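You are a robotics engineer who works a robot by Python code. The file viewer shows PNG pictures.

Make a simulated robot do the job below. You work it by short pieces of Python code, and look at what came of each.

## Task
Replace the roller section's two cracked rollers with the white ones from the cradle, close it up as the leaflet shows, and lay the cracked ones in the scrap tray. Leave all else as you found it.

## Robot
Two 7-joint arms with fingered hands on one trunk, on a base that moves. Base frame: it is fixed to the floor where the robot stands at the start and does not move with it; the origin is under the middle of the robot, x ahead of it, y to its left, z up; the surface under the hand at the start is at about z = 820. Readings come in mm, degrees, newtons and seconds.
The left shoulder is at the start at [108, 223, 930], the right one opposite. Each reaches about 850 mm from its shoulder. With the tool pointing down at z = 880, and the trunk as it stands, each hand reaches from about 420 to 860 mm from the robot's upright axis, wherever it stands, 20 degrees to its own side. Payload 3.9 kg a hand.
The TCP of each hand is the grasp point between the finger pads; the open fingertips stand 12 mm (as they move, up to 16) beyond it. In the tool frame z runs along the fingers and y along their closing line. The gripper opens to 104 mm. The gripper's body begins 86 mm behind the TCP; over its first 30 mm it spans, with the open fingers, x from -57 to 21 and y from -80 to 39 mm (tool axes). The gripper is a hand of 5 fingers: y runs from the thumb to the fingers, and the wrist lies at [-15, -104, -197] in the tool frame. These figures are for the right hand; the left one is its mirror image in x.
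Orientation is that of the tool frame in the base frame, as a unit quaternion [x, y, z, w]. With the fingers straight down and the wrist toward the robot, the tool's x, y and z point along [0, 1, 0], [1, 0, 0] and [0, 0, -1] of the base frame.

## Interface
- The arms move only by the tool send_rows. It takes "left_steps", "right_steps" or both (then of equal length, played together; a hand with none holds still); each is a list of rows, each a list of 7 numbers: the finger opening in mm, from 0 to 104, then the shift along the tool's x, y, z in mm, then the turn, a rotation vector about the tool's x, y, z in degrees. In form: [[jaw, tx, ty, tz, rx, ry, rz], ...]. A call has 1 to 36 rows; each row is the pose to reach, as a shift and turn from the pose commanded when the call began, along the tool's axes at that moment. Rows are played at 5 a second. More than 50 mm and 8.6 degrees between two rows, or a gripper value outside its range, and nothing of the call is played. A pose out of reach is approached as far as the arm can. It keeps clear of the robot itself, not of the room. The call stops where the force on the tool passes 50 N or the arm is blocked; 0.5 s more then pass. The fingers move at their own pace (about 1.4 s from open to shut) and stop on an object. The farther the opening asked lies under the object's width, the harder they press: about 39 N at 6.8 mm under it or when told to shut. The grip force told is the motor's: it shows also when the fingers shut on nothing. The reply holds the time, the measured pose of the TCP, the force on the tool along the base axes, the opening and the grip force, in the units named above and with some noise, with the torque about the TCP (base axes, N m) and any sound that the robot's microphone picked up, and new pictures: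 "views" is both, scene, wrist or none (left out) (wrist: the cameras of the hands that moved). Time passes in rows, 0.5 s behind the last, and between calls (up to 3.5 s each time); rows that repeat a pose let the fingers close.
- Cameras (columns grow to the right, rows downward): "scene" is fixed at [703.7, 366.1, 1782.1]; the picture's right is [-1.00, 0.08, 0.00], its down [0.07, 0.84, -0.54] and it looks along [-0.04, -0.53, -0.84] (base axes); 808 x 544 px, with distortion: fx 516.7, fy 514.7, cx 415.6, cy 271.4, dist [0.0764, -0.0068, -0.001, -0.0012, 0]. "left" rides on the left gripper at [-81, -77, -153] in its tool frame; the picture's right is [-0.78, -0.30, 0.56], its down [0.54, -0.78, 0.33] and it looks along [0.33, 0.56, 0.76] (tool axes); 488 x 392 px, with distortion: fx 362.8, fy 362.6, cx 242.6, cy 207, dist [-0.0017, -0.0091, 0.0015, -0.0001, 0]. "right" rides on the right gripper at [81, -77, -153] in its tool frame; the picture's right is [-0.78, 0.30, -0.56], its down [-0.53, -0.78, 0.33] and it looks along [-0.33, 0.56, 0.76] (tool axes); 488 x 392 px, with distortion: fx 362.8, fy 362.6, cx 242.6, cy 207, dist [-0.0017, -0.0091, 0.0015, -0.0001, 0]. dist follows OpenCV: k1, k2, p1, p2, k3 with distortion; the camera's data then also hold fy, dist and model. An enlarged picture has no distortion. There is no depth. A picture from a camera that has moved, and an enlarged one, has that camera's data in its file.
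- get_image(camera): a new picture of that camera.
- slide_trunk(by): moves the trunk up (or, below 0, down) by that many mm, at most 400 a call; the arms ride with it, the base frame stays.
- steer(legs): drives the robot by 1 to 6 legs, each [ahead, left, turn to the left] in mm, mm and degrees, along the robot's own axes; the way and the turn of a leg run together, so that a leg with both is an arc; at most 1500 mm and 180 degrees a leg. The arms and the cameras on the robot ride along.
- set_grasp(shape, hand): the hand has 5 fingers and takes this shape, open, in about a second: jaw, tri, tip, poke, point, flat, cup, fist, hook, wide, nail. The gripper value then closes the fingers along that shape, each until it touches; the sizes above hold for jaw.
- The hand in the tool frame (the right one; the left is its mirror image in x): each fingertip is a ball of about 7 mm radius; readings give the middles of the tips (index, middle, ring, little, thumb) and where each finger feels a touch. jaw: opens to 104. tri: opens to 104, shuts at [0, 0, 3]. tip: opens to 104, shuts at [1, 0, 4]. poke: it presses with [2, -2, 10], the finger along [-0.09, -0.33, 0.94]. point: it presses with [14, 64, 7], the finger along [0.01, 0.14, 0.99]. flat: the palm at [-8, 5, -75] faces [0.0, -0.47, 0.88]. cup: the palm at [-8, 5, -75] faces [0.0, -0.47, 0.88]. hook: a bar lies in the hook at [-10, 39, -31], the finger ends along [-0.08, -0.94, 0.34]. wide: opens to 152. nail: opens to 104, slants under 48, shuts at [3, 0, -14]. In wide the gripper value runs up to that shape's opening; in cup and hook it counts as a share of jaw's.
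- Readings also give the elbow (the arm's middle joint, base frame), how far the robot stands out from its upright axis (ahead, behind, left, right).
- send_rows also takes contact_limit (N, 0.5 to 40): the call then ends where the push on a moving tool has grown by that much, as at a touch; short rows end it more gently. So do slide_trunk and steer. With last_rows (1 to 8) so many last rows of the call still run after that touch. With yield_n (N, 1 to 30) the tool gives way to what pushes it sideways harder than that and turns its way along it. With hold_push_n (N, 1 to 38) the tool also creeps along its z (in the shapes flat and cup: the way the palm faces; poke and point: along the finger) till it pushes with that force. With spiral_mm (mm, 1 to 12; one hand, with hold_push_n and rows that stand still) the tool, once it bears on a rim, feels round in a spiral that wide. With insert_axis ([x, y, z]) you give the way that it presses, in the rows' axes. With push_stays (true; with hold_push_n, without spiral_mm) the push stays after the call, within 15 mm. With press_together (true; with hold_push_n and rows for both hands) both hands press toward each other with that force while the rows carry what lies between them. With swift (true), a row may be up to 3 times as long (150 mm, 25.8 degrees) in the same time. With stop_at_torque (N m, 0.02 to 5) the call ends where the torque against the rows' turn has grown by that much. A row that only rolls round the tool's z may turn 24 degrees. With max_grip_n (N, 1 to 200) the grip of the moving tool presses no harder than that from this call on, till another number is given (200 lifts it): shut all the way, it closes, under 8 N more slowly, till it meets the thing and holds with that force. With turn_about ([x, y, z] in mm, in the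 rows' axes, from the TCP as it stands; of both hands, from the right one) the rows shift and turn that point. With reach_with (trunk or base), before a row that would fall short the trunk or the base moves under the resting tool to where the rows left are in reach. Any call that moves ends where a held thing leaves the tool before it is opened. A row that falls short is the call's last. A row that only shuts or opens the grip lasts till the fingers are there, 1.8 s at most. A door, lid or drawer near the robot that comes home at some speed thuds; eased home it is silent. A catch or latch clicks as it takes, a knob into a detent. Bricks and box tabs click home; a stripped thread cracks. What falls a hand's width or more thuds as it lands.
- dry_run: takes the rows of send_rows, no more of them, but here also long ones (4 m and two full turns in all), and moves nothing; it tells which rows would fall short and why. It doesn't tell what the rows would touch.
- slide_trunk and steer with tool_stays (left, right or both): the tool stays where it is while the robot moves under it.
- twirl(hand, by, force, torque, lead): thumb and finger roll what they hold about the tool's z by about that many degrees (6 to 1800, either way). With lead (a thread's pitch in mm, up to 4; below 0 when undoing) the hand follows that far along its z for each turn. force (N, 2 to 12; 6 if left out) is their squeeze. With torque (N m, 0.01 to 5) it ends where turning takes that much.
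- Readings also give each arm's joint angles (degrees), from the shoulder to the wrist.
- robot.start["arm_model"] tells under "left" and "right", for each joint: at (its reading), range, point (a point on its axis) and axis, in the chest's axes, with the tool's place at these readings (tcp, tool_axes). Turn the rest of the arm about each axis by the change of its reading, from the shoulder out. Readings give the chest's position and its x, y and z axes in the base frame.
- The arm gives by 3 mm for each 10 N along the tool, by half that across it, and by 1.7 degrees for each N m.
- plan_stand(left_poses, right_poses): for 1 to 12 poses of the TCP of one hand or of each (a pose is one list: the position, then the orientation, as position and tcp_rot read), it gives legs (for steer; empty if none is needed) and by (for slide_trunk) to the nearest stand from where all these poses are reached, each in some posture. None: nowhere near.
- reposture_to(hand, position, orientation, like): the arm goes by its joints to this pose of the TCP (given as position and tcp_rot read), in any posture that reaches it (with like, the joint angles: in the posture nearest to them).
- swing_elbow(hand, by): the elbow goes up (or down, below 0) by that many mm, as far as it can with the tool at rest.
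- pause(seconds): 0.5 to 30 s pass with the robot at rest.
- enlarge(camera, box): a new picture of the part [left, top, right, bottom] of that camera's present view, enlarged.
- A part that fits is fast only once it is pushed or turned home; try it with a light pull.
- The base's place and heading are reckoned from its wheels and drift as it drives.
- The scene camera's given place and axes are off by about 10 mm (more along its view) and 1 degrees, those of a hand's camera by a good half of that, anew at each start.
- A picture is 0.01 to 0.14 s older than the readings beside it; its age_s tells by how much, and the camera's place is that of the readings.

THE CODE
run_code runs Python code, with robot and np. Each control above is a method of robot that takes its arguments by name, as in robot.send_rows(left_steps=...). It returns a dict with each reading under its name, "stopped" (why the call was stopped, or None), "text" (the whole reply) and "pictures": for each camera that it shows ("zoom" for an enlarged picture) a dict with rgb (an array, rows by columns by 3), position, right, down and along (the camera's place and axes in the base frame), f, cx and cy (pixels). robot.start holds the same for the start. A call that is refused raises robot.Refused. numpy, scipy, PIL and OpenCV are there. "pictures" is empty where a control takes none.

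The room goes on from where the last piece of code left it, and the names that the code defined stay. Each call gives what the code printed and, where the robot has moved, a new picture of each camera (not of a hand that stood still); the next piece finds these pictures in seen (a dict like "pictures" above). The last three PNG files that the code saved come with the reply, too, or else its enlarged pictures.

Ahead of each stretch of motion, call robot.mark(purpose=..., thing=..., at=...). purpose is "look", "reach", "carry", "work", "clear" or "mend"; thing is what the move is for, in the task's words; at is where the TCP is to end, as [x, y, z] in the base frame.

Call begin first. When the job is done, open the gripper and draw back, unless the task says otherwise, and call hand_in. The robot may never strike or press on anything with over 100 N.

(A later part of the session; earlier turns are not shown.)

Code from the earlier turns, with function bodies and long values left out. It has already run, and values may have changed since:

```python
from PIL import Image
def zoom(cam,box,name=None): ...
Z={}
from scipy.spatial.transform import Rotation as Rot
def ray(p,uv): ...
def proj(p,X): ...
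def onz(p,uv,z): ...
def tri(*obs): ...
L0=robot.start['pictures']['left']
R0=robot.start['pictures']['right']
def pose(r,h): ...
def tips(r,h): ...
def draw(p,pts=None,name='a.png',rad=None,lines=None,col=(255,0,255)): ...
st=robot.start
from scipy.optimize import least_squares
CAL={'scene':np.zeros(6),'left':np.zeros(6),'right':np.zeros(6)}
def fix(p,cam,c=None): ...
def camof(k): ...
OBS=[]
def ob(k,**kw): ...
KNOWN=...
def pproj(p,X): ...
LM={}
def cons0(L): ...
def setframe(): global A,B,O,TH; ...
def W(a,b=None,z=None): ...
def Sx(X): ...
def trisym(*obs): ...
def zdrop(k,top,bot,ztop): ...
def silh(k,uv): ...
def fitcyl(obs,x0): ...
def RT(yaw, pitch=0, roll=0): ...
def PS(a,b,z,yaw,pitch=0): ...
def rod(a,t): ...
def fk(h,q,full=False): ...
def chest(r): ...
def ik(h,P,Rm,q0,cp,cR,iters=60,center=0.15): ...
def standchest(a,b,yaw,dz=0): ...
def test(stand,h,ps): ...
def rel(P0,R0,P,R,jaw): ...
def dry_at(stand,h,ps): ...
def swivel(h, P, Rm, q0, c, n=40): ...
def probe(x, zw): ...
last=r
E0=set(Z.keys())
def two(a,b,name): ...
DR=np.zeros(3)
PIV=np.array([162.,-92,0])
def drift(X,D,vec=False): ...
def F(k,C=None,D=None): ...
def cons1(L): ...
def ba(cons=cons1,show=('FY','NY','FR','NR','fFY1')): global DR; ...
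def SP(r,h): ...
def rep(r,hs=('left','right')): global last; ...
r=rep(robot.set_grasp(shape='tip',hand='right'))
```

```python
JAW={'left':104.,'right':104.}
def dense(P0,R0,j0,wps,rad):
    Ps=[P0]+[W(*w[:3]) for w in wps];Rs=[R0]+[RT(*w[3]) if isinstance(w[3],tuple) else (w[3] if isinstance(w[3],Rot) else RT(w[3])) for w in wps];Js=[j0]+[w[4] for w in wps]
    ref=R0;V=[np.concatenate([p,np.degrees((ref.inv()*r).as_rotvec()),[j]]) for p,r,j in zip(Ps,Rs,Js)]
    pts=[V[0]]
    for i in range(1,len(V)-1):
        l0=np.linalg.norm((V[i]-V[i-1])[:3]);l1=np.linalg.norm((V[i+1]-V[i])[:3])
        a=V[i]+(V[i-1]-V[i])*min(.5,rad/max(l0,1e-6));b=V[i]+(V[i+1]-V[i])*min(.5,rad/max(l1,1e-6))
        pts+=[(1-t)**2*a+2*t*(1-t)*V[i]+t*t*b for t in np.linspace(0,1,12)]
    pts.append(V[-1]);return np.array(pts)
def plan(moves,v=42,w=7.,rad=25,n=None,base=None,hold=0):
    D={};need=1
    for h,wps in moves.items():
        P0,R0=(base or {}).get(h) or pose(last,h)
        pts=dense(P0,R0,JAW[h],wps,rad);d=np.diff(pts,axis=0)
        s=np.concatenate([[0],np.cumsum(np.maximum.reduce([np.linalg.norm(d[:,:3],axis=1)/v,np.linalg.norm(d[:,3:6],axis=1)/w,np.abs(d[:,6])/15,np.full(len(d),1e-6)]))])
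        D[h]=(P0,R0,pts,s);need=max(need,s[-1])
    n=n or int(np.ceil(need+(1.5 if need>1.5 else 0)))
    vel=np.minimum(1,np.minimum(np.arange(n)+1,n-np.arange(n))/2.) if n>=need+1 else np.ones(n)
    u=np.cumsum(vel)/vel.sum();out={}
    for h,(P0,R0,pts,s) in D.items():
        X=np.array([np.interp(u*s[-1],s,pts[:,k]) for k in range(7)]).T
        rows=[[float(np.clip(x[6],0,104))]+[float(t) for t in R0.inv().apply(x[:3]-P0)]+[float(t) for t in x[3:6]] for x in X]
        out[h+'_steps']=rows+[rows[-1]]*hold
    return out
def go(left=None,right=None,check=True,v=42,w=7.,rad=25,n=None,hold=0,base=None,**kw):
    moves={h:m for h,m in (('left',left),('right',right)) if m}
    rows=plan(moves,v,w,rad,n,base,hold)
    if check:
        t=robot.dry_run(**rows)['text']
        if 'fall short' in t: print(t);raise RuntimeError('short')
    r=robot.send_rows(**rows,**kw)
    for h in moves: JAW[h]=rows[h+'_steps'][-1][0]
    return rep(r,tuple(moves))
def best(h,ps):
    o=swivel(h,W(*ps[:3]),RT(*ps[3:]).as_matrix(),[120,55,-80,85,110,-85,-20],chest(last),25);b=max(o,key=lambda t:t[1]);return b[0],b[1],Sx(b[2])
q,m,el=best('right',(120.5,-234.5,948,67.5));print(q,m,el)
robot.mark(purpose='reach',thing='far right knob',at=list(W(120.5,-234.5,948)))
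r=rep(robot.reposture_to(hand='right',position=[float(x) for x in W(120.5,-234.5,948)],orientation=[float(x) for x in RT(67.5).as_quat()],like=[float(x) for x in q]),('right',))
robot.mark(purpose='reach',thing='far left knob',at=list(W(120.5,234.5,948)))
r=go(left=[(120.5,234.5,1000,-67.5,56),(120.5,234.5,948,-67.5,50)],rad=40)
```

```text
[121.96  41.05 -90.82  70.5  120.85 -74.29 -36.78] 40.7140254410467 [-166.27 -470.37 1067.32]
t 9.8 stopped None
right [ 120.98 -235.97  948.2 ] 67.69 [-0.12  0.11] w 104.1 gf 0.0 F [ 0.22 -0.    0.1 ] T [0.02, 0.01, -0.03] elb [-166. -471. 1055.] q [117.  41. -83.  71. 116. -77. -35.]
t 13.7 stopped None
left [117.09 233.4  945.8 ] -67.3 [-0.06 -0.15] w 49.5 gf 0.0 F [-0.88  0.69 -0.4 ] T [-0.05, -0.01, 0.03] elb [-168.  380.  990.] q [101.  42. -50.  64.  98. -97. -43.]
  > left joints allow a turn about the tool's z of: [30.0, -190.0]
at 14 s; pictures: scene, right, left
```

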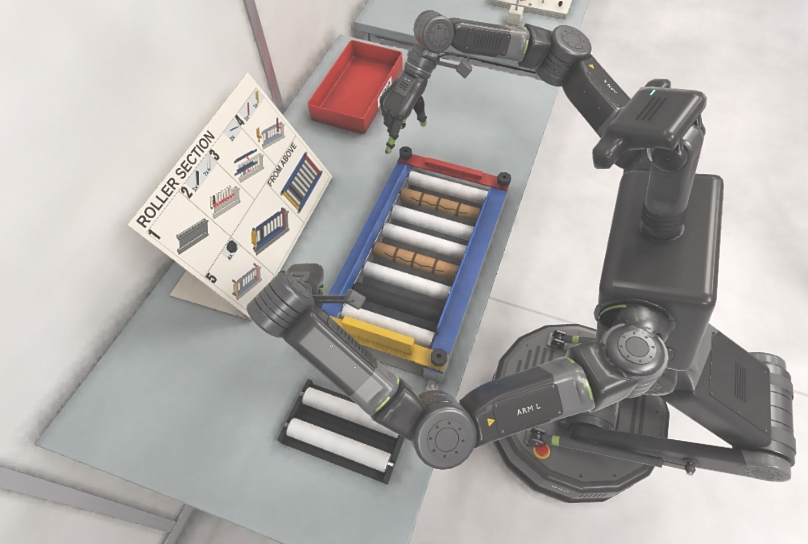

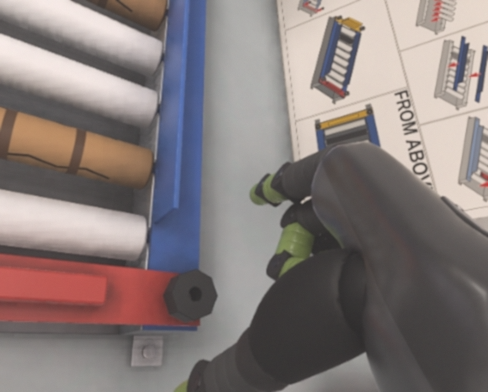

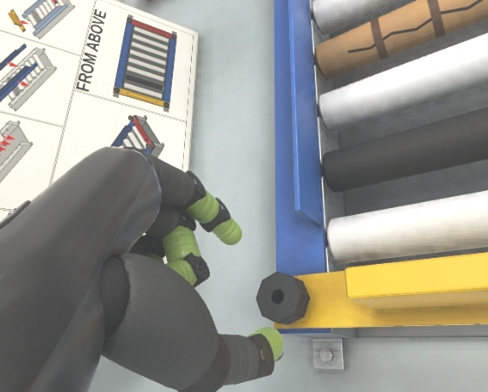

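```python
Z['l2_a']=zoom('left',[240,262,370,382]);Z['r2_a']=zoom('right',[100,255,240,380]);two('l2_a','r2_a','a.png')
Z['l2_b']=zoom('left',[90,5,210,120]);Z['r2_b']=zoom('right',[290,80,400,160]);two('l2_b','r2_b','b.png')
for k,n in (('l2_a',['FY','bFY','fFY1','fFY2','yFi','yFo']),('r2_a',['FR','bFR','fFR1','fFR2','rFi','rFo']),('l2_b',['p1','p2','p3','p4','p5','p6']),('r2_b',['p3','p4'])):
    print(k,{m:proj(F(k),LM[m]).round() for m in n})
r=robot.get_image(camera='left');print(r['text'])
for h,k in (('left','l2_a'),('right','r2_a')):
    P,R=pose(last,h);print(R.inv().apply(Z[k]['position']-P))
```

```text
l2_a {'FY': array([155., 111.]), 'bFY': array([314., 301.]), 'fFY1': array([274., 344.]), 'fFY2': array([372., 349.]), 'yFi': array([380.,  20.]), 'yFo': array([386., 115.])}
r2_a {'FR': array([321., 113.]), 'bFR': array([175., 297.]), 'fFR1': array([214., 343.]), 'fFR2': array([122., 343.]), 'rFi': array([45., 59.]), 'rFo': array([ 35., 137.])}
l2_b {'p1': array([171.,  45.]), 'p2': array([322., 103.]), 'p3': array([128., 283.]), 'p4': array([297., 334.]), 'p5': array([388.,  97.]), 'p6': array([ 56., -30.])}
r2_b {'p3': array([350., 151.]), 'p4': array([122., 216.])}
taken
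[ -80.94  -77.06 -151.8 ]
[  80.44  -76.   -151.68]
at 14 s; pictures: a.png, b.png
```

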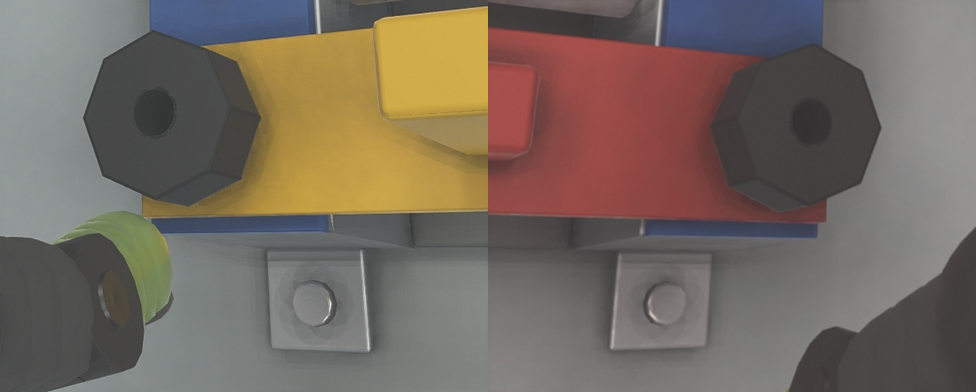

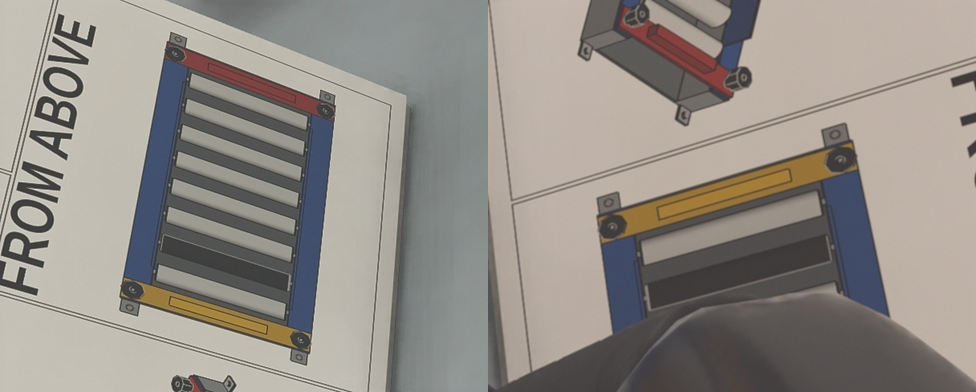

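```python
for i in range(4):
    p=robot.get_image(camera='left')['pictures']['left'];print(p['position'],p['along'],p['age_s'])
ob('l2_a',FY=(155,112),bFY=(312,303),fFY1=(270,348),fFY2=(370,352))
ob('r2_a',FR=(323,120),bFR=(178,304),fFR1=(219,349),fFR2=(123,350))
ob('l2_b',p1=(175,53),p2=(326,110),p3=(132,290),p4=(300,340),p5=(392,104),p7=(407,96))
ob('r2_b',p3=(353,159),p4=(124,227))
ba()
```

```text
[ 760.7  -17.9 1097.6] [ 0.3  -0.57 -0.76] 0.101
[ 760.7  -17.9 1097.6] [ 0.3  -0.57 -0.76] 0.101
[ 760.7  -17.9 1097.6] [ 0.3  -0.57 -0.76] 0.101
[ 760.7  -17.9 1097.6] [ 0.3  -0.57 -0.76] 0.101
{'scene': array([  0.81,  -0.18, -10.85,  -0.34,   0.55,   0.58]), 'left': array([-0.88, -5.21, -4.45, -0.3 , -0.15, -0.01]), 'right': array([ 5.01, -2.8 , -2.64, -0.32,  0.06, -0.11])} [-2.14 -2.01 -0.48]
sd [2.45 1.57 1.4  0.07 0.12 0.09 0.77 0.83 0.73 0.11 0.1  0.07 0.97 0.96 0.8  0.15 0.14 0.08 0.66 0.92 0.07]
FR [ 642.17 -523.83  900.26] [0.56 0.41 0.8 ]
FY [842.05 -99.31 900.36] [0.57 0.43 0.83]
NR [ 423.55 -420.89  900.28] [0.64 0.65 0.83]
NY [623.38   3.6  900.27] [0.73 0.53 0.84]
fFY1 [870.79 -66.59 822.2 ] [0.68 0.47 1.  ]
rms 0.46663988403804496 [(('l1_a', 'p4'), array([ 1.  , -0.87])), (('l1_b', 'q5'), array([-0.16, -1.06]))]
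tips [ 2.78  0.18  1.19  0.02  0.47  1.58  0.54 -0.66  0.23 -0.44  0.01 -0.58  0.31  0.5  -0.05  0.06  1.03  1.43]
[ 632.79 -260.11    0.  ] -25.210245523527867 [120.84 234.61 900.36]
at 14 s; pictures: none, as the robot has not moved
```

```python
KA,KB,KZ=120.8,234.6,897.3
robot.mark(purpose='reach',thing='far knobs',at=list(W(KA,KB,KZ)))
r=go(left=[(KA,KB,925,-67.5,46),(KA,KB,KZ,-67.5,44)],right=[(KA,-KB,925,67.5,50),(KA,-KB,KZ,67.5,44)],v=20,hold=1)
print(r['left_fingertips'],r['right_fingertips'])
def zt(h,X,half=35,name=None):
    p=fix(robot.get_image(camera=h)['pictures'][h],h);u,v=proj(p,X);s=half*p['f']/((X-p['position'])@p['along'])
    H,Wd=p['rgb'].shape[:2];ar=Wd/H
    box=[max(0,u-s*ar),max(0,v-s),min(Wd,u+s*ar),min(H,v+s)]
    return zoom(h,[int(round(b)) for b in box],name)
Z['l_x']=zt('left',W(KA,KB,KZ));Z['r_x']=zt('right',W(KA,-KB,KZ));two('l_x','r_x','a.png')
```

```text
t 16.1 stopped None
left [121.74 236.82 899.5 ] -67.42 [-0.06 -0.15] w 45.0 gf 0.0 F [-0.32 -0.26 -0.1 ] T [0.01, -0.03, -0.01] elb [-175.  389.  967.] q [ 95.  43. -50.  66.  97. -93. -45.]
right [ 119.87 -237.23  898.  ] 67.56 [0.23 0.12] w 44.3 gf 0.0 F [-0.45  0.01  0.1 ] T [0.0, 0.01, -0.03] elb [-169. -480. 1034.] q [114.  44. -86.  75. 115. -71. -37.]
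  > left joints allow a turn about the tool's z of: [40.0, -200.0]
  > right joints allow a turn about the tool's z of: [190.0, -60.0]
[[-0.2, 29.6, 3.8], [9.2, -4.5, -47.1], [25.3, -7.5, -55.7], [36.7, -8.0, -62.0], [-0.4, -29.3, 2.3]] [[0.3, 28.6, 4.0], [-9.0, -4.1, -46.7], [-25.1, -6.7, -54.8], [-35.8, -7.4, -61.9], [0.5, -29.5, 3.3]]
at 16 s; pictures: scene, right, left, a.png
```

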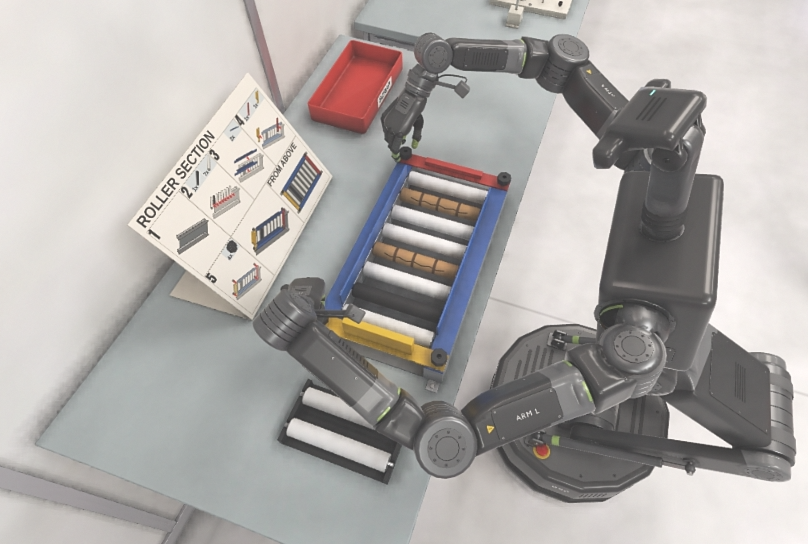

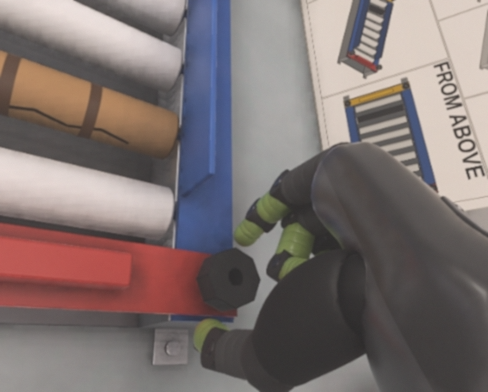

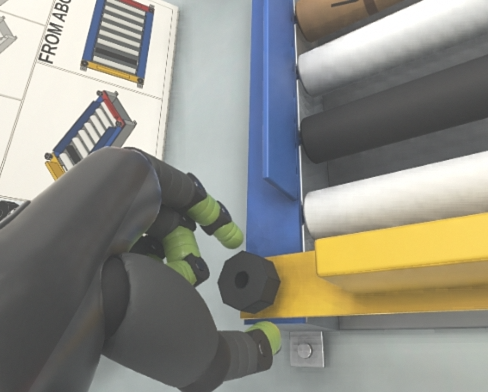

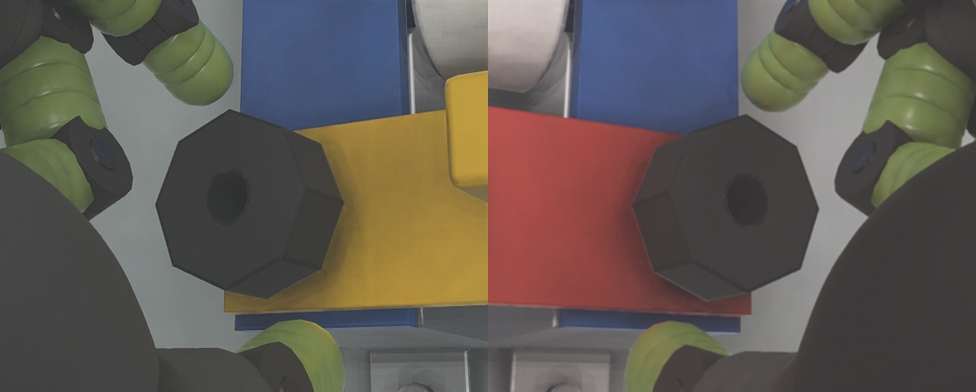

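```python
CO={'left':np.array([-81,-77,-153.]),'right':np.array([81,-77,-153.])}
CR={}
for h,p in (('left',L0),('right',R0)):
    P,R=pose(st,h);CO[h]=R.inv().apply(p['position']-P);CR[h]=R.inv().as_matrix()@np.stack([p['right'],p['down'],p['along']],1);print(CO[h])
def tcp_of(p,h):
    R=Rot.from_matrix(np.stack([p['right'],p['down'],p['along']],1)@np.linalg.inv(CR[h]));return p['position']-R.apply(CO[h]),R
Z['l3']=Z['l_x'];Z['r3']=Z['r_x']
for h,k,uv in (('left','l3',(228,196)),('right','r3',(257,198))):
    print(h,Sx(tcp_of(Z[k],h)[0]),Sx(pose(last,h)[0]),Sx(onz(F(k),uv,900.3)))
print(last['text'])
```

```text
[ -81.28  -77.96 -152.48]
[  81.02  -74.39 -151.08]
left [121.42 235.07 900.03] [121.74 236.82 899.5 ] [121.95 234.99 900.3 ]
right [ 121.26 -237.23  900.28] [ 119.87 -237.23  898.  ] [ 121.66 -235.43  900.3 ]
t: 16.1
left_position: [843.8, -97.7, 899.5]
left_tcp_rot: [1.0, -0.023, -0.001, 0.001]
left_wrist_force: [-0.4, -0.1, -0.1]
left_wrist_torque: [0.01, -0.03, -0.01]
left_grip_width: 45.0
left_grasp_force: 0.0
left_shape: tip
left_fingertips: [[-0.2, 29.6, 3.8], [9.2, -4.5, -47.1], [25.3, -7.5, -55.7], [36.7, -8.0, -62.0], [-0.4, -29.3, 2.3]]
left_joint angles: [95.3, 43.1, -49.5, 66.1, 96.9, -92.6, -44.9]
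left_elbow: [639.9, 166.3, 966.7]
right_position: [640.2, -525.8, 898.0]
right_tcp_rot: [0.404, 0.915, 0.001, 0.002]
right_wrist_force: [-0.4, 0.2, 0.1]
right_wrist_torque: [0.0, 0.01, -0.03]
right_grip_width: 44.3
right_grasp_force: 0.0
right_shape: tip
right_fingertips: [[0.3, 28.6, 4.0], [-9.0, -4.1, -46.7], [-25.1, -6.7, -54.8], [-35.8, -7.4, -61.9], [0.5, -29.5, 3.3]]
right_joint angles: [113.7, 43.6, -86.1, 74.9, 115.4, -71.0, -36.8]
right_elbow: [275.2, -622.2, 1033.6]
left joints allow a turn about the tool's z of: [40.0, -200.0]
right joints allow a turn about the tool's z of: [190.0, -60.0]
trunk travel left (down, up): [-125.0, 266.0]
robot x, y, heading: [162.1, -92.3, -24.8]
stands out: [691.0, 438.0, 513.0, 502.0]
chest position: [200.1, -108.5, 1002.3]
chest axes: [[0.8783, -0.4064, -0.2517], [0.4199, 0.9076, -0.0002], [0.2285, -0.1055, 0.9678]]
at 16 s; pictures: none, as the robot has not moved
```

```python
CO={'left':np.array([-81,-77,-153.]),'right':np.array([81,-77,-153.])}
for h,k in (('left','l3'),('right','r3')):
    r=robot.get_image(camera=h);p=r['pictures'][h];print(h,r.get('t'),Sx(tcp_of(p,h)[0]),Sx(tcp_of(Z[k],h)[0]),Sx(tcp_of(seen[h],h)[0]),Sx(pose(last,h)[0]))
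    cp_,cR_=chest(last);print('  fk',Sx(cR_@fk(h,last[h+'_joint angles'])[0]+cp_))
print(r.keys())
```

```text
left None [120.79 235.85 899.51] [120.79 235.85 899.51] [120.79 235.85 899.51] [121.74 236.82 899.5 ]
  fk [119.29 237.15 902.66]
right None [ 122.25 -234.8   898.37] [ 122.25 -234.8   898.37] [ 122.25 -234.8   898.37] [ 119.87 -237.23  898.  ]
  fk [ 118.53 -234.69  900.58]
dict_keys(['stopped', 'text', 'taken', 'pictures'])
at 16 s; pictures: none, as the robot has not moved
```

```python
robot.mark(purpose='work',thing='far left knob',at=list(W(KA,KB,KZ+2)))
r=rep(robot.twirl(hand='left',by=-360,force=10,lead=-1.5),('left',))
Z['l4']=zt('left',W(KA,KB,KZ));two('l3','l4','a.png');print(Sx(tcp_of(Z['l4'],'left')[0]))
```

```text
t 43.9 stopped None
left [122.48 234.3  901.4 ] 112.0 [-0.31 -0.14] w 37.3 gf 0.0 F [0.21 1.2  0.3 ] T [0.01, 0.01, -0.03] elb [-130.  266. 1108.] q [ 127.   18. -118.   54.   94. -115.  136.]
  > left_mean force: [-0.19, -0.02, -0.22]
  > right_mean force: [-0.04, 0.02, 0.1]
  > fingers rolled: -360.0
  > strokes: 3
[122.22 235.44 901.5 ]
at 44 s; pictures: scene, left, a.png
```

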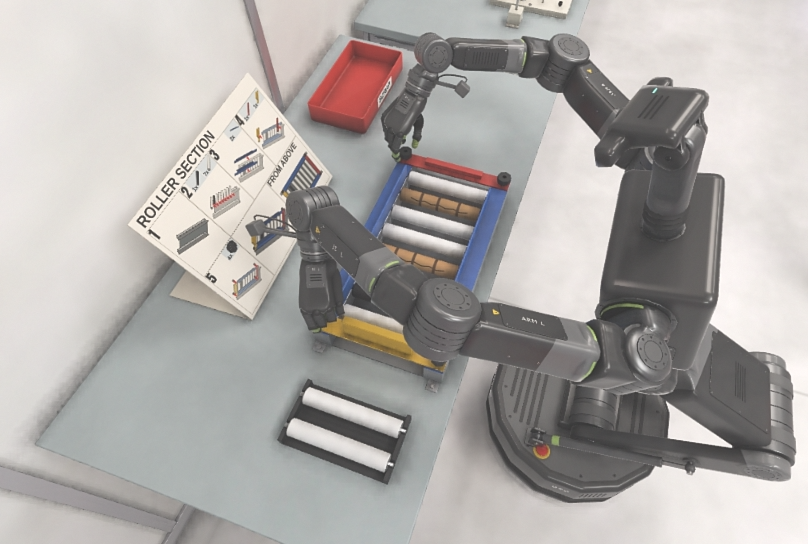

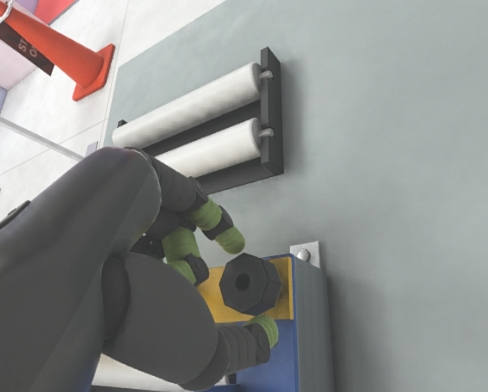

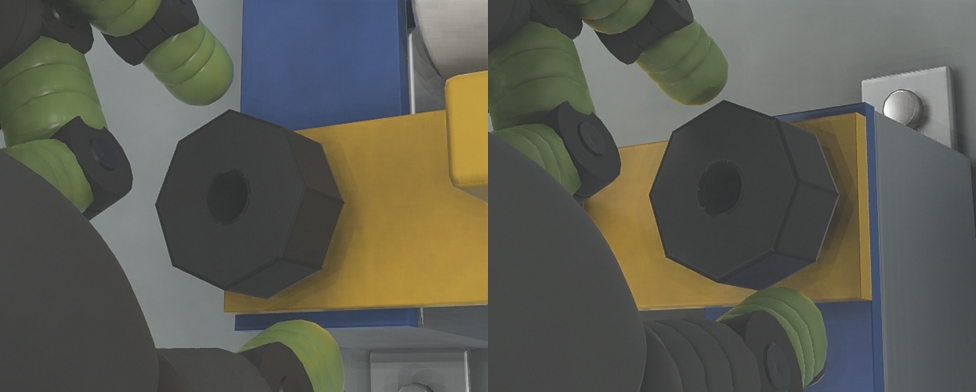

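```python
def onaxis(k,uv,a,b):
    o,d=ray(F(k),uv);X=W(a,b,0);t=((X-o)[:2]@d[:2])/(d[:2]@d[:2]);return Sx(o+t*d)
print(onaxis('l3',(228,196),KA,KB),onaxis('l4',(232,188),KA,KB))
def octa(k,pts,z):
    P=np.array([Sx(onz(F(k),uv,z)) for uv in pts]);c=P.mean(0);d=P-c
    return c,np.hypot(d[:,0],d[:,1]).mean(),np.degrees(np.angle(np.mean(np.exp(8j*np.arctan2(d[:,1],d[:,0])))))/8
print(octa('l3',[(230,110),(286,131),(304,189),(278,256),(226,287),(172,266),(156,204),(180,140)],900.3))
print(octa('l4',[(237,100),(291,121),(310,181),(284,249),(231,277),(177,255),(162,195),(186,129)],900.3))
print(Sx(onz(F('l4'),(414,106),826)),Sx(LM['bFY']))
Z['s4']=zoom('scene',[290,290,360,360],'a.png')
```

```text
[121.05 235.31 901.62] [121.01 235.23 901.39]
(array([122.07, 235.1 , 900.3 ]), np.float64(15.79526049156814), np.float64(-0.7979288643090734))
(array([120.51, 235.61, 900.3 ]), np.float64(15.86381632810561), np.float64(-1.718734918974574))
[121.83 267.59 826.  ] [120.79 266.89 826.16]
at 44 s; pictures: a.png
```

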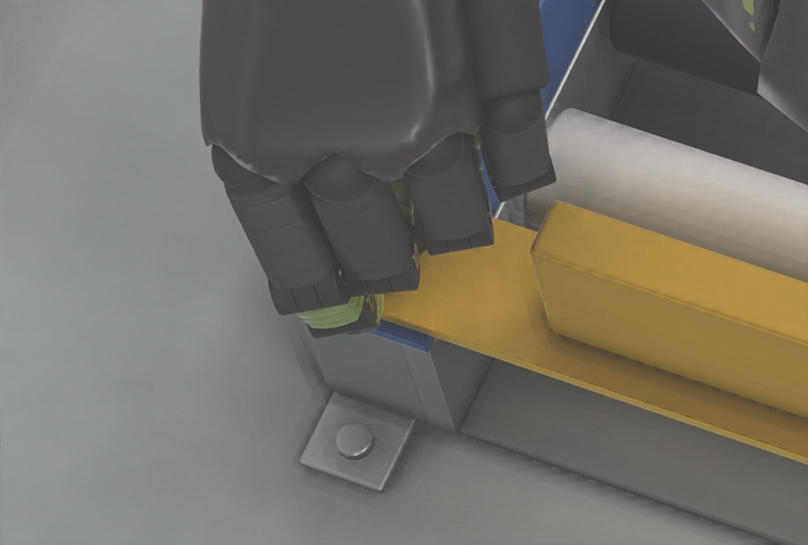

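```python
for k,hole,cor in (('l2_a',(155,112),(143,218)),('l3',(229,197),(225,311)),('l4',(234,188),(378,114))):
    c=Sx(onz(F(k),cor,877.8));h=Sx(onz(F(k),hole,900.3));o,d=ray(F(k),hole)
    print(k,c,h,h-c,'slope',np.array([d@A,d@B])/d[2])
Z['l4b']=zoom('left',[200,225,340,337],'a.png')
```

```text
l2_a [135.83 251.87 877.8 ] [120.52 234.54 900.3 ] [-15.31 -17.32  22.5 ] slope [-0.54  0.18]
l3 [137.25 251.88 877.8 ] [121.73 235.19 900.3 ] [-15.51 -16.69  22.5 ] slope [-0.68  0.24]
l4 [138.2  251.72 877.8 ] [120.7  235.44 900.3 ] [-17.5  -16.28  22.5 ] slope [ 0.68 -0.23]
at 44 s; pictures: a.png
```

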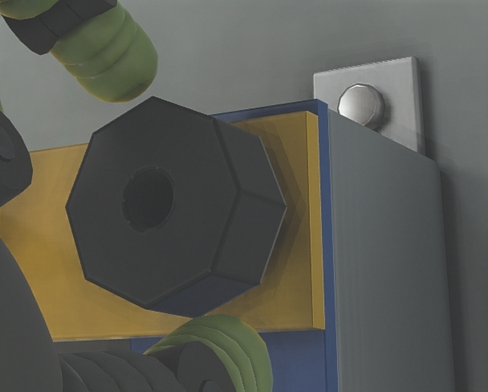

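```python
import time;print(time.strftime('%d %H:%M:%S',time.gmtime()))
robot.mark(purpose='work',thing='far left knob',at=list(W(KA,KB,KZ+10)))
r=rep(robot.twirl(hand='left',by=-900,force=10,lead=-2.0),('left',))
Z['l5']=zt('left',W(KA,KB,KZ+5),name='a.png');print(Sx(tcp_of(Z['l5'],'left')[0]))
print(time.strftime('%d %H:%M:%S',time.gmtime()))
```

```text
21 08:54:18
t 119.3 stopped None
left [123.06 234.24 906.9 ] 112.69 [-0.62 -0.02] w 35.2 gf 0.1 F [-0.53  0.19 -0.5 ] T [-0.01, 0.03, -0.01] elb [-129.  263. 1108.] q [ 128.   18. -119.   53.   96. -116.  136.]
  > left_mean force: [0.08, -0.06, -0.25]
  > right_mean force: [-0.1, 0.12, 0.13]
  > fingers rolled: -900.0
  > strokes: 6
[121.74 235.66 905.4 ]
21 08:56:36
at 119 s; pictures: scene, left, a.png
```

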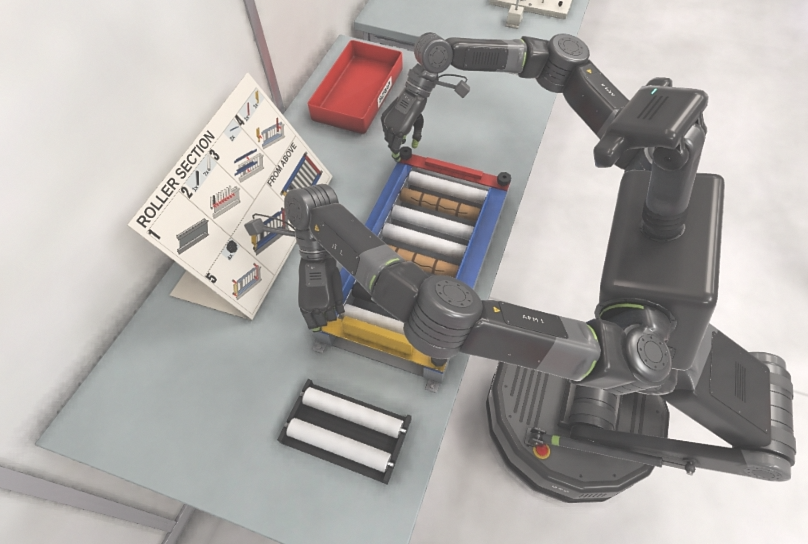

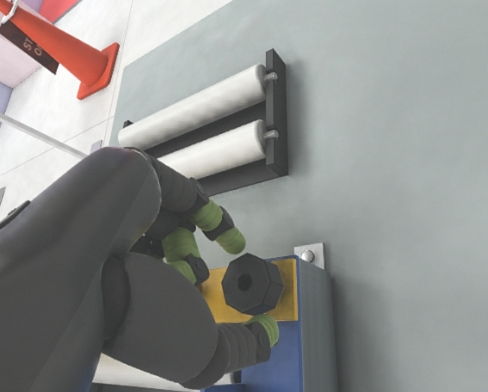

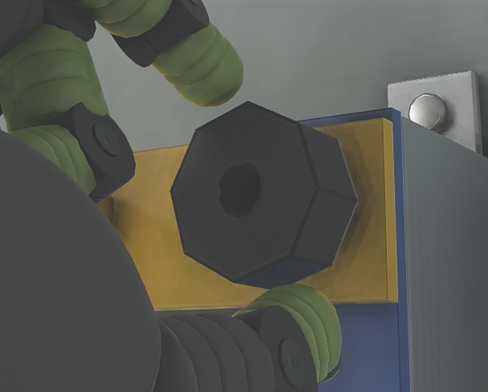

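```python
for k,hole,cor in (('l4b',(147,197),(307,111)),('l5',(240,189),(383,118))):
    c=Sx(onz(F(k),cor,877.8));h=Sx(onz(F(k),hole,900.3));o,d=ray(F(k),hole);sl=np.array([d@A,d@B])/d[2]
    print(k,c,h,h-c,'rise',(-15.4-(h-c)[0])/sl[0])
print(octa('l5',[(248,101),(299,125),(317,186),(288,253),(234,281),(184,255),(170,193),(197,128)],905))
```

```text
l4b [136.16 252.26 877.8 ] [120.06 235.78 900.3 ] [-16.1  -16.47  22.5 ] rise 1.0205431358228405
l5 [136.41 252.36 877.8 ] [118.47 236.31 900.3 ] [-17.94 -16.05  22.5 ] rise 3.6829814562493337
(array([121.83, 235.21, 905.  ]), np.float64(15.757264271124239), np.float64(-3.8783621212662696))
at 119 s; pictures: none, as the robot has not moved
```

```python
def nudge(h,d,jaw=None,n=1,hold=0,dyaw=0,**kw):
    P,R=pose(last,h);t=R.inv().apply(d[0]*A+d[1]*B+np.array([0,0,d[2]]));rv=R.inv().apply([0,0,dyaw])
    j=JAW[h] if jaw is None else jaw
    rows=[[float(j)]+[float(x) for x in t*(i+1)/n]+[float(x) for x in rv*(i+1)/n] for i in range(n)];rows+=[rows[-1]]*hold
    JAW[h]=j
    return rep(robot.send_rows(**{h+'_steps':rows},**kw),(h,))
robot.mark(purpose='work',thing='far left knob',at=list(W(KA,KB,KZ+10)))
nudge('left',(-0.6,-0.4,-4),jaw=36)
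r=rep(robot.twirl(hand='left',by=-1800,force=10,lead=-1.25),('left',))
Z['l6']=zt('left',W(KA,KB,KZ+8),name='a.png');print(Sx(tcp_of(Z['l6'],'left')[0]))
Z['s6']=zoom('scene',[365,85,455,175],'b.png')
```

```text
t 120.0 stopped None
left [121.37 234.55 903.8 ] 112.69 [-0.62 -0.02] w 35.2 gf 0.1 F [ 0.49 -0.1   0.5 ] T [0.02, -0.05, 0.02] elb [-130.  261. 1110.] q [ 127.   18. -119.   54.   96. -115.  136.]
  > left joints allow a turn about the tool's z of: [220.0, -20.0]
t 151.4 stopped it has come off its thread and is still held
left [121.7  235.48 908.  ] 112.92 [-0.87 -0.01] w 24.3 gf 10.4 F [-0.07  0.63 -0.1 ] T [-0.02, -0.03, -0.02] elb [-127.  259. 1110.] q [ 127.   18. -120.   52.   96. -116.  135.]
  > left_touch: [[-0.1, 14.3, 3.2], -, -, -, [0.2, -16.2, 2.8]]
  > fingers rolled: -360.0
  > strokes: 3
  > stopped: it has come off its thread and is still held
[121.   234.63 907.65]
at 151 s; pictures: scene, left, a.png, b.png
```

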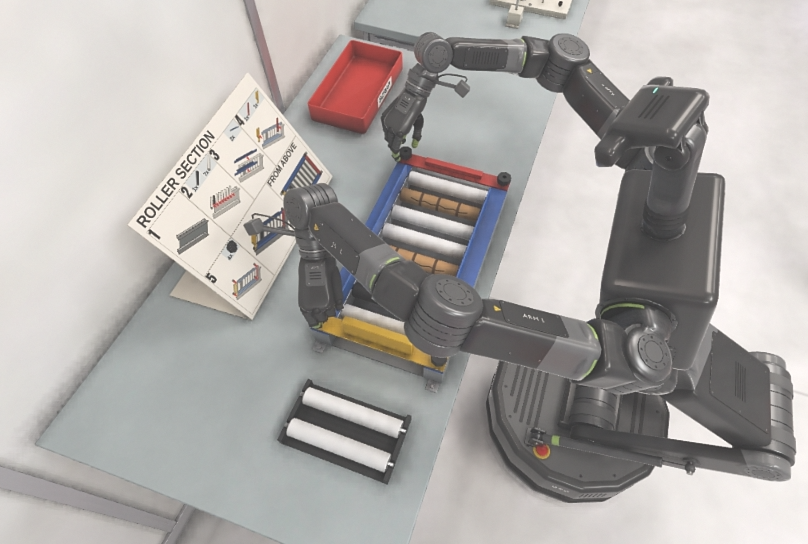

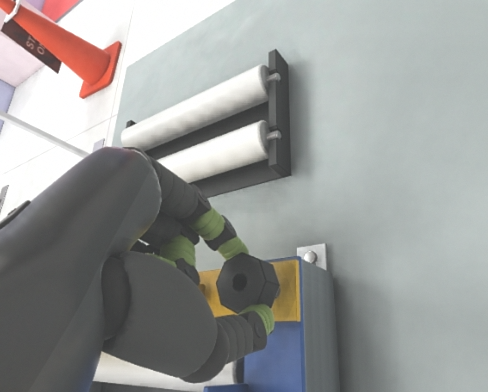

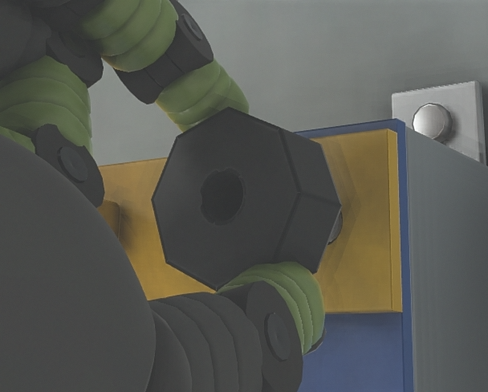

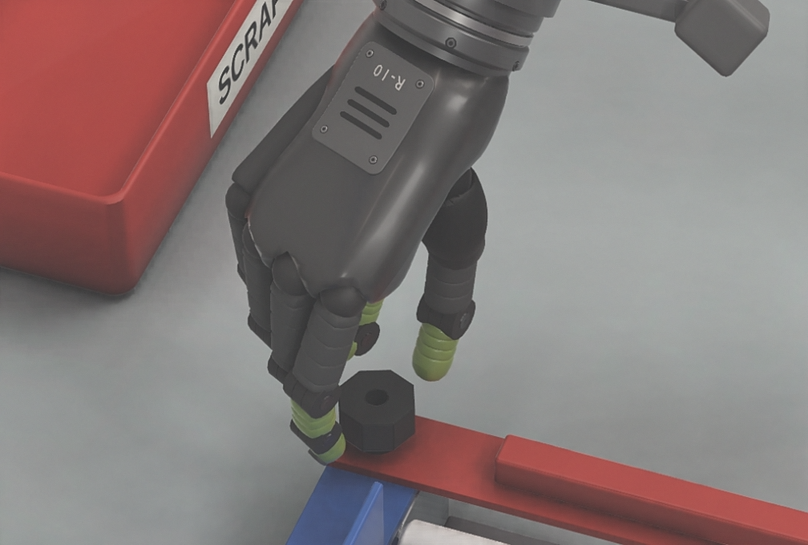

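```python
robot.mark(purpose='work',thing='far right knob',at=list(W(KA,-KB,KZ+8)))
r=rep(robot.twirl(hand='right',by=-1800,force=10,lead=-1.25),('right',))
Z['r6']=zt('right',W(KA,-KB,KZ+8),name='a.png');print(Sx(tcp_of(Z['r6'],'right')[0]))
```

```text
t 214.8 stopped None
right [ 122.6 -235.5  901.1] 107.99 [0.43 0.79] w 35.7 gf 0.1 F [0.55 0.48 0.6 ] T [-0.01, 0.0, -0.01] elb [-117. -402. 1014.] q [ 106.   27.  -67.   46.  113. -104.  -80.]
  > left_mean force: [0.14, -0.19, -0.1]
  > left_touch: [[0.4, 18.5, 3.2], -, -, -, [0.1, -9.8, 1.7]]
  > right_mean force: [-0.35, 0.18, 0.3]
  > fingers rolled: -760.0
  > strokes: 5
[ 121.87 -233.39  899.92]
at 215 s; pictures: scene, right, a.png
```

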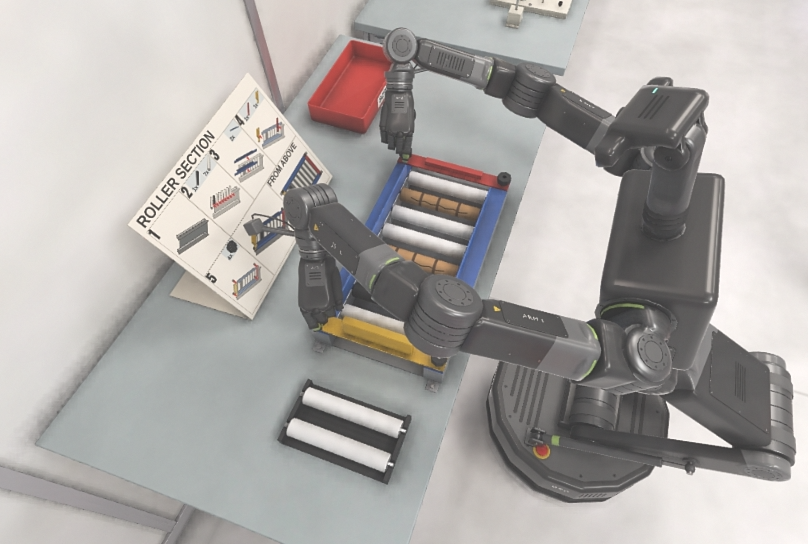

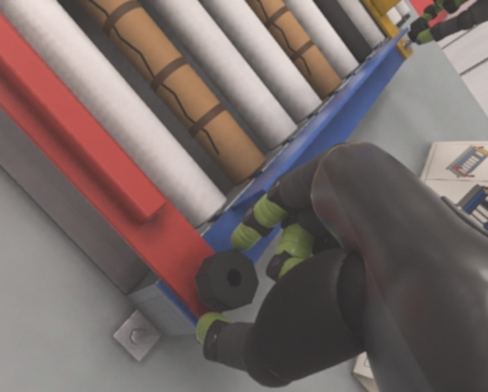

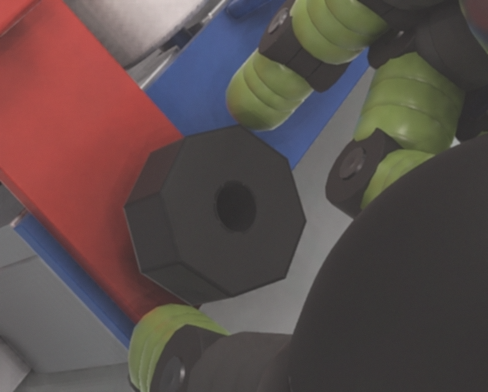

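```python
Z['l7']=zt('left',W(KA,KB,KZ+8));Z['r7']=zoom('right',[380,0,460,64]);two('l7','r7','a.png')
print(last['left_fingertips'],last['left_grip_width'],last['left_grasp_force'])
```

```text
[[0.2, 23.1, 2.6], [8.0, -2.5, -57.1], [25.0, -3.6, -65.1], [37.5, -6.5, -71.0], [0.4, -14.5, 2.0]] 26.9 38.7
at 215 s; pictures: a.png
```

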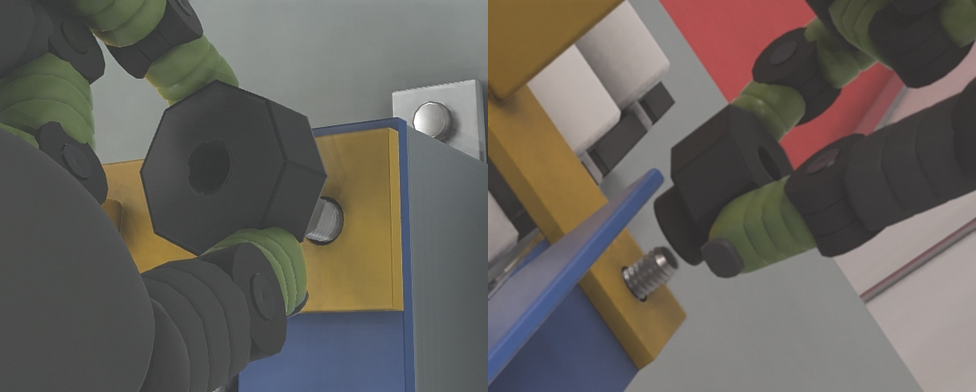

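```python
X,e=tri((F('l7'),(209,167)),(F('r7'),(280,160)));print('top',Sx(X),e,'stud top',onaxis('r7',(176,260),KA,KB))
robot.mark(purpose='work',thing='far right knob',at=list(W(KA,-KB,KZ+8)))
nudge('right',(-1,0,0),jaw=36,max_grip_n=10)
r=rep(robot.twirl(hand='right',by=-1200,force=10,lead=-1.25),('right',))
Z['r8']=zt('right',W(KA,-KB,KZ+8),name='a.png');print(Sx(tcp_of(Z['r8'],'right')[0]))
```

```text
top [118.5  238.44 912.89] [0.0, 0.0] stud top [122.36 234.45 886.39]
t 215.3 stopped None
right [ 121.67 -234.94  902.8 ] 107.88 [0.43 0.79] w 34.7 gf 0.0 F [ 0.13 -0.05  0.5 ] T [-0.02, 0.05, 0.02] elb [-120. -401. 1011.] q [ 106.   27.  -66.   47.  113. -104.  -79.]
  > left_touch: [[1.5, 18.7, 2.6], -, -, -, [-0.3, -9.4, 2.0]]
  > right joints allow a turn about the tool's z of: [230.0, -20.0]
t 275.0 stopped it has come off its thread and is still held
right [ 121.78 -234.23  906.9 ] 108.22 [0.28 0.85] w 27.2 gf 10.2 F [0.49 0.12 0.  ] T [-0.01, -0.01, 0.0] elb [-121. -397. 1014.] q [ 106.   26.  -67.   45.  113. -105.  -80.]
  > left_touch: [[0.4, 20.2, 4.2], -, -, -, [0.9, -9.6, 2.1]]
  > right_touch: [[0.1, 15.0, 4.2], -, -, -, [-0.1, -15.5, 2.7]]
  > fingers rolled: -720.0
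  > strokes: 5
  > stopped: it has come off its thread and is still held
[ 121.91 -233.35  906.13]
at 275 s; pictures: scene, right, a.png
```

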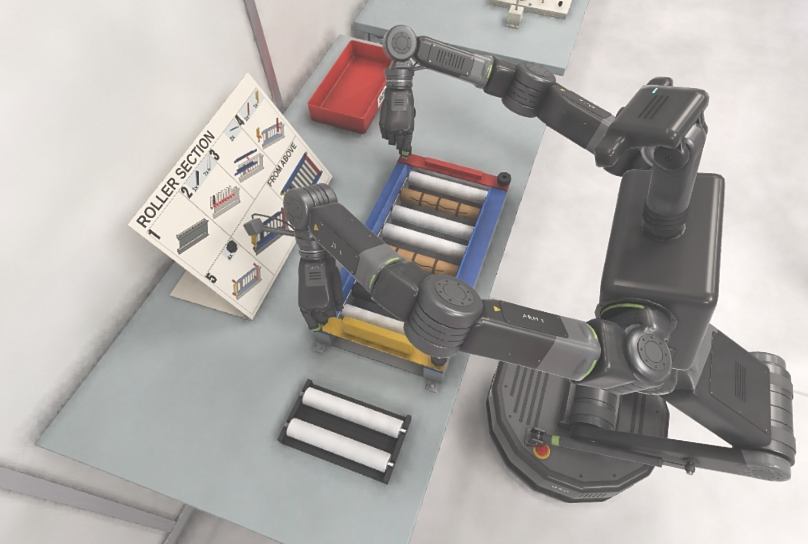

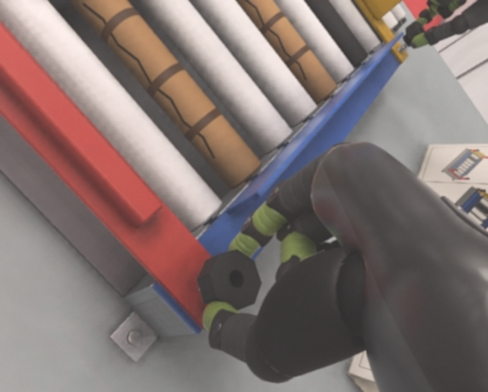

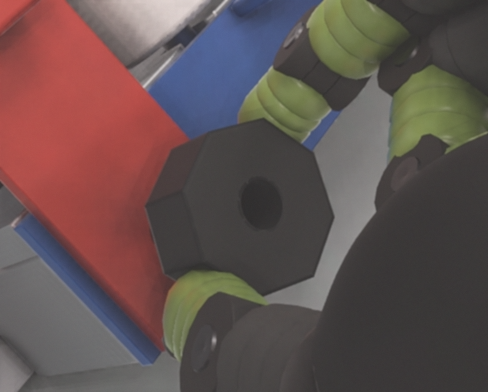

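```python
JAW['left']=0.;JAW['right']=0.
robot.mark(purpose='carry',thing='far knobs',at=list(W(205,330,843)))
r=go(left=[(121,235,940,112,0),(205,330,935,30,0),(205,330,843,0,0)],right=[(121.5,-234,940,108,0),(60,-400,935,55,0),(60,-400,845,45,0)],rad=35,max_grip_n=10)
print(r['left_fingertips'],r['right_fingertips'])
Z['l9']=zt('left',W(205,330,835),40);Z['r9']=zt('right',W(60,-400,835),40);two('l9','r9','a.png')
print(Sx(tcp_of(Z['l9'],'left')[0]),Sx(tcp_of(Z['r9'],'right')[0]))
```

```text
t 279.2 stopped None
left [205.46 330.61 842.5 ] -0.11 [ 0.1  -0.06] w 23.1 gf 9.9 F [ 0.24  0.67 -0.2 ] T [-0.01, 0.02, -0.01] elb [-198.  407. 1059.] q [ 121.   48. -113.   66.   93.  -50.   20.]
right [  59.21 -400.19  845.6 ] 45.0 [0.04 0.23] w 27.2 gf 10.2 F [ 0.62 -0.15 -0.4 ] T [-0.01, 0.01, 0.0] elb [-289. -573.  979.] q [ 94.  70. -68.  92. 102. -68. -25.]
  > left_touch: [[0.0, 13.3, 4.8], -, -, -, [-1.2, -17.1, 3.2]]
  > right_touch: [[0.1, 14.5, 4.2], -, -, -, [-1.8, -15.0, 2.0]]
  > left joints allow a turn about the tool's z of: [50.0, -90.0]
  > right joints allow a turn about the tool's z of: [200.0, -130.0]
[[-0.1, 16.5, 4.1], [8.0, -2.2, -58.4], [25.4, -3.6, -66.0], [37.5, -6.5, -71.0], [-0.8, -22.0, 2.9]] [[-0.4, 18.9, 4.0], [-8.7, -1.6, -59.2], [-24.9, -3.6, -66.5], [-37.0, -6.2, -71.7], [-0.1, -20.0, 1.6]]
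[204.91 331.31 840.42] [  58.32 -397.24  844.65]
at 279 s; pictures: scene, right, left, a.png
```

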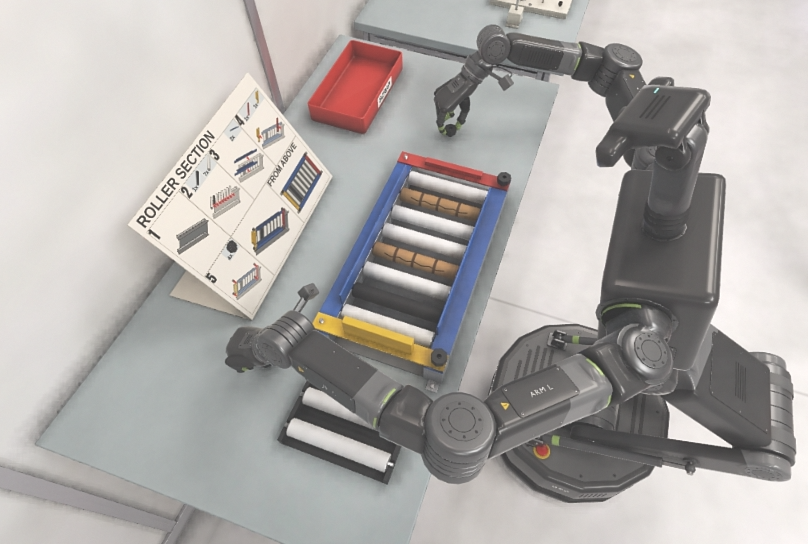

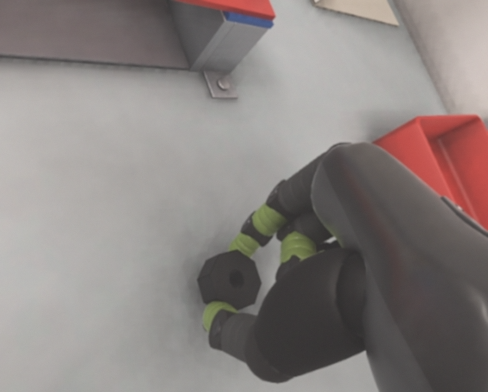

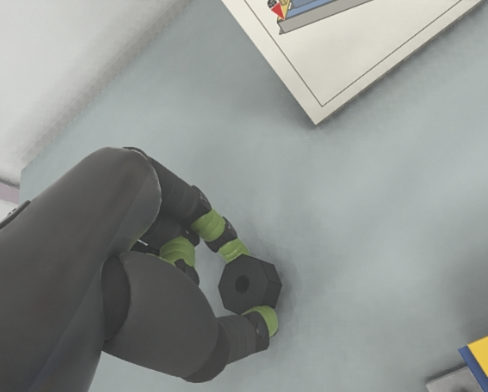

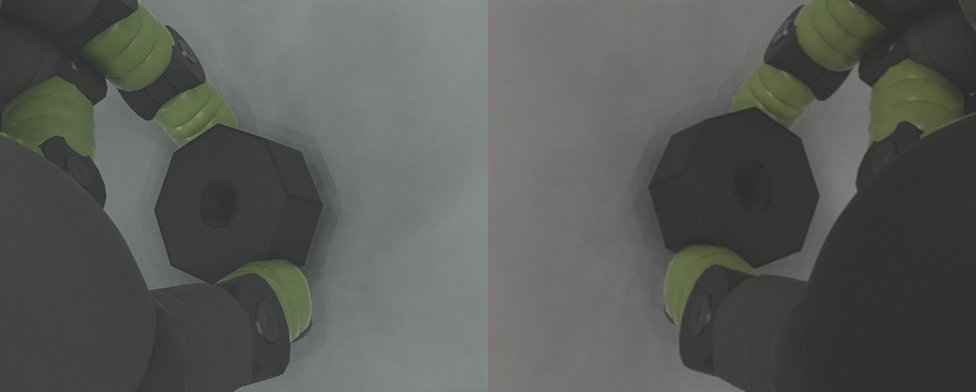

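```python
robot.mark(purpose='carry',thing='far knobs',at=list(W(205,330,836)))
r=nudge('left',(0,0,-11),n=7,contact_limit=2.5)
r=nudge('right',(0,0,-11),n=7,contact_limit=2.5)
Z['l10']=zt('left',W(205,330,835),40);Z['r10']=zt('right',W(60,-400,835),40);two('l10','r10','a.png')
print(Sx(tcp_of(Z['l10'],'left')[0]),Sx(tcp_of(Z['r10'],'right')[0]))
```

```text
t 280.8 stopped stopped in row 6 (left hand): the force on the tool changed by as much as was asked; the commanded pose now lies on the row's line, as far along as the tool got
left [205.4  330.03 839.4 ] 0.05 [0.16 0.04] w 23.2 gf 9.7 F [ 1.34 -0.26  0.8 ] T [0.0, 0.04, -0.01] elb [-201.  408. 1055.] q [ 121.   48. -113.   66.   92.  -50.   20.]
  > left_touch: [[0.1, 12.9, 4.1], -, -, -, [-1.4, -15.9, 2.9]]
  > right_touch: [[0.3, 13.7, 4.8], -, -, -, [0.1, -14.4, 2.3]]
  > left joints allow a turn about the tool's z of: [50.0, -90.0]
  > stopped in row 6 (left hand): the force on the tool changed by as much as was asked; the commanded pose now lies on the row's line, as far along as the tool got
t 282.7 stopped stopped in row 7 (right hand): the force on the tool changed by as much as was asked; the commanded pose now lies on the row's line, as far along as the tool got
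right [  58.83 -399.38  838.3 ] 45.0 [0.04 0.23] w 27.3 gf 9.8 F [0.74 1.01 2.1 ] T [0.04, 0.01, -0.01] elb [-292. -572.  977.] q [ 93.  70. -68.  92. 102. -68. -26.]
  > left_touch: [[-0.9, 13.0, 3.2], -, -, -, [0.1, -16.5, 2.7]]
  > right_touch: [[0.4, 14.1, 4.0], -, -, -, [-1.0, -14.2, 1.9]]
  > right joints allow a turn about the tool's z of: [200.0, -130.0]
  > stopped in row 7 (right hand): the force on the tool changed by as much as was asked; the commanded pose now lies on the row's line, as far along as the tool got
[205.29 329.15 837.98] [  59.34 -398.7   837.64]
at 283 s; pictures: scene, right, a.png
```

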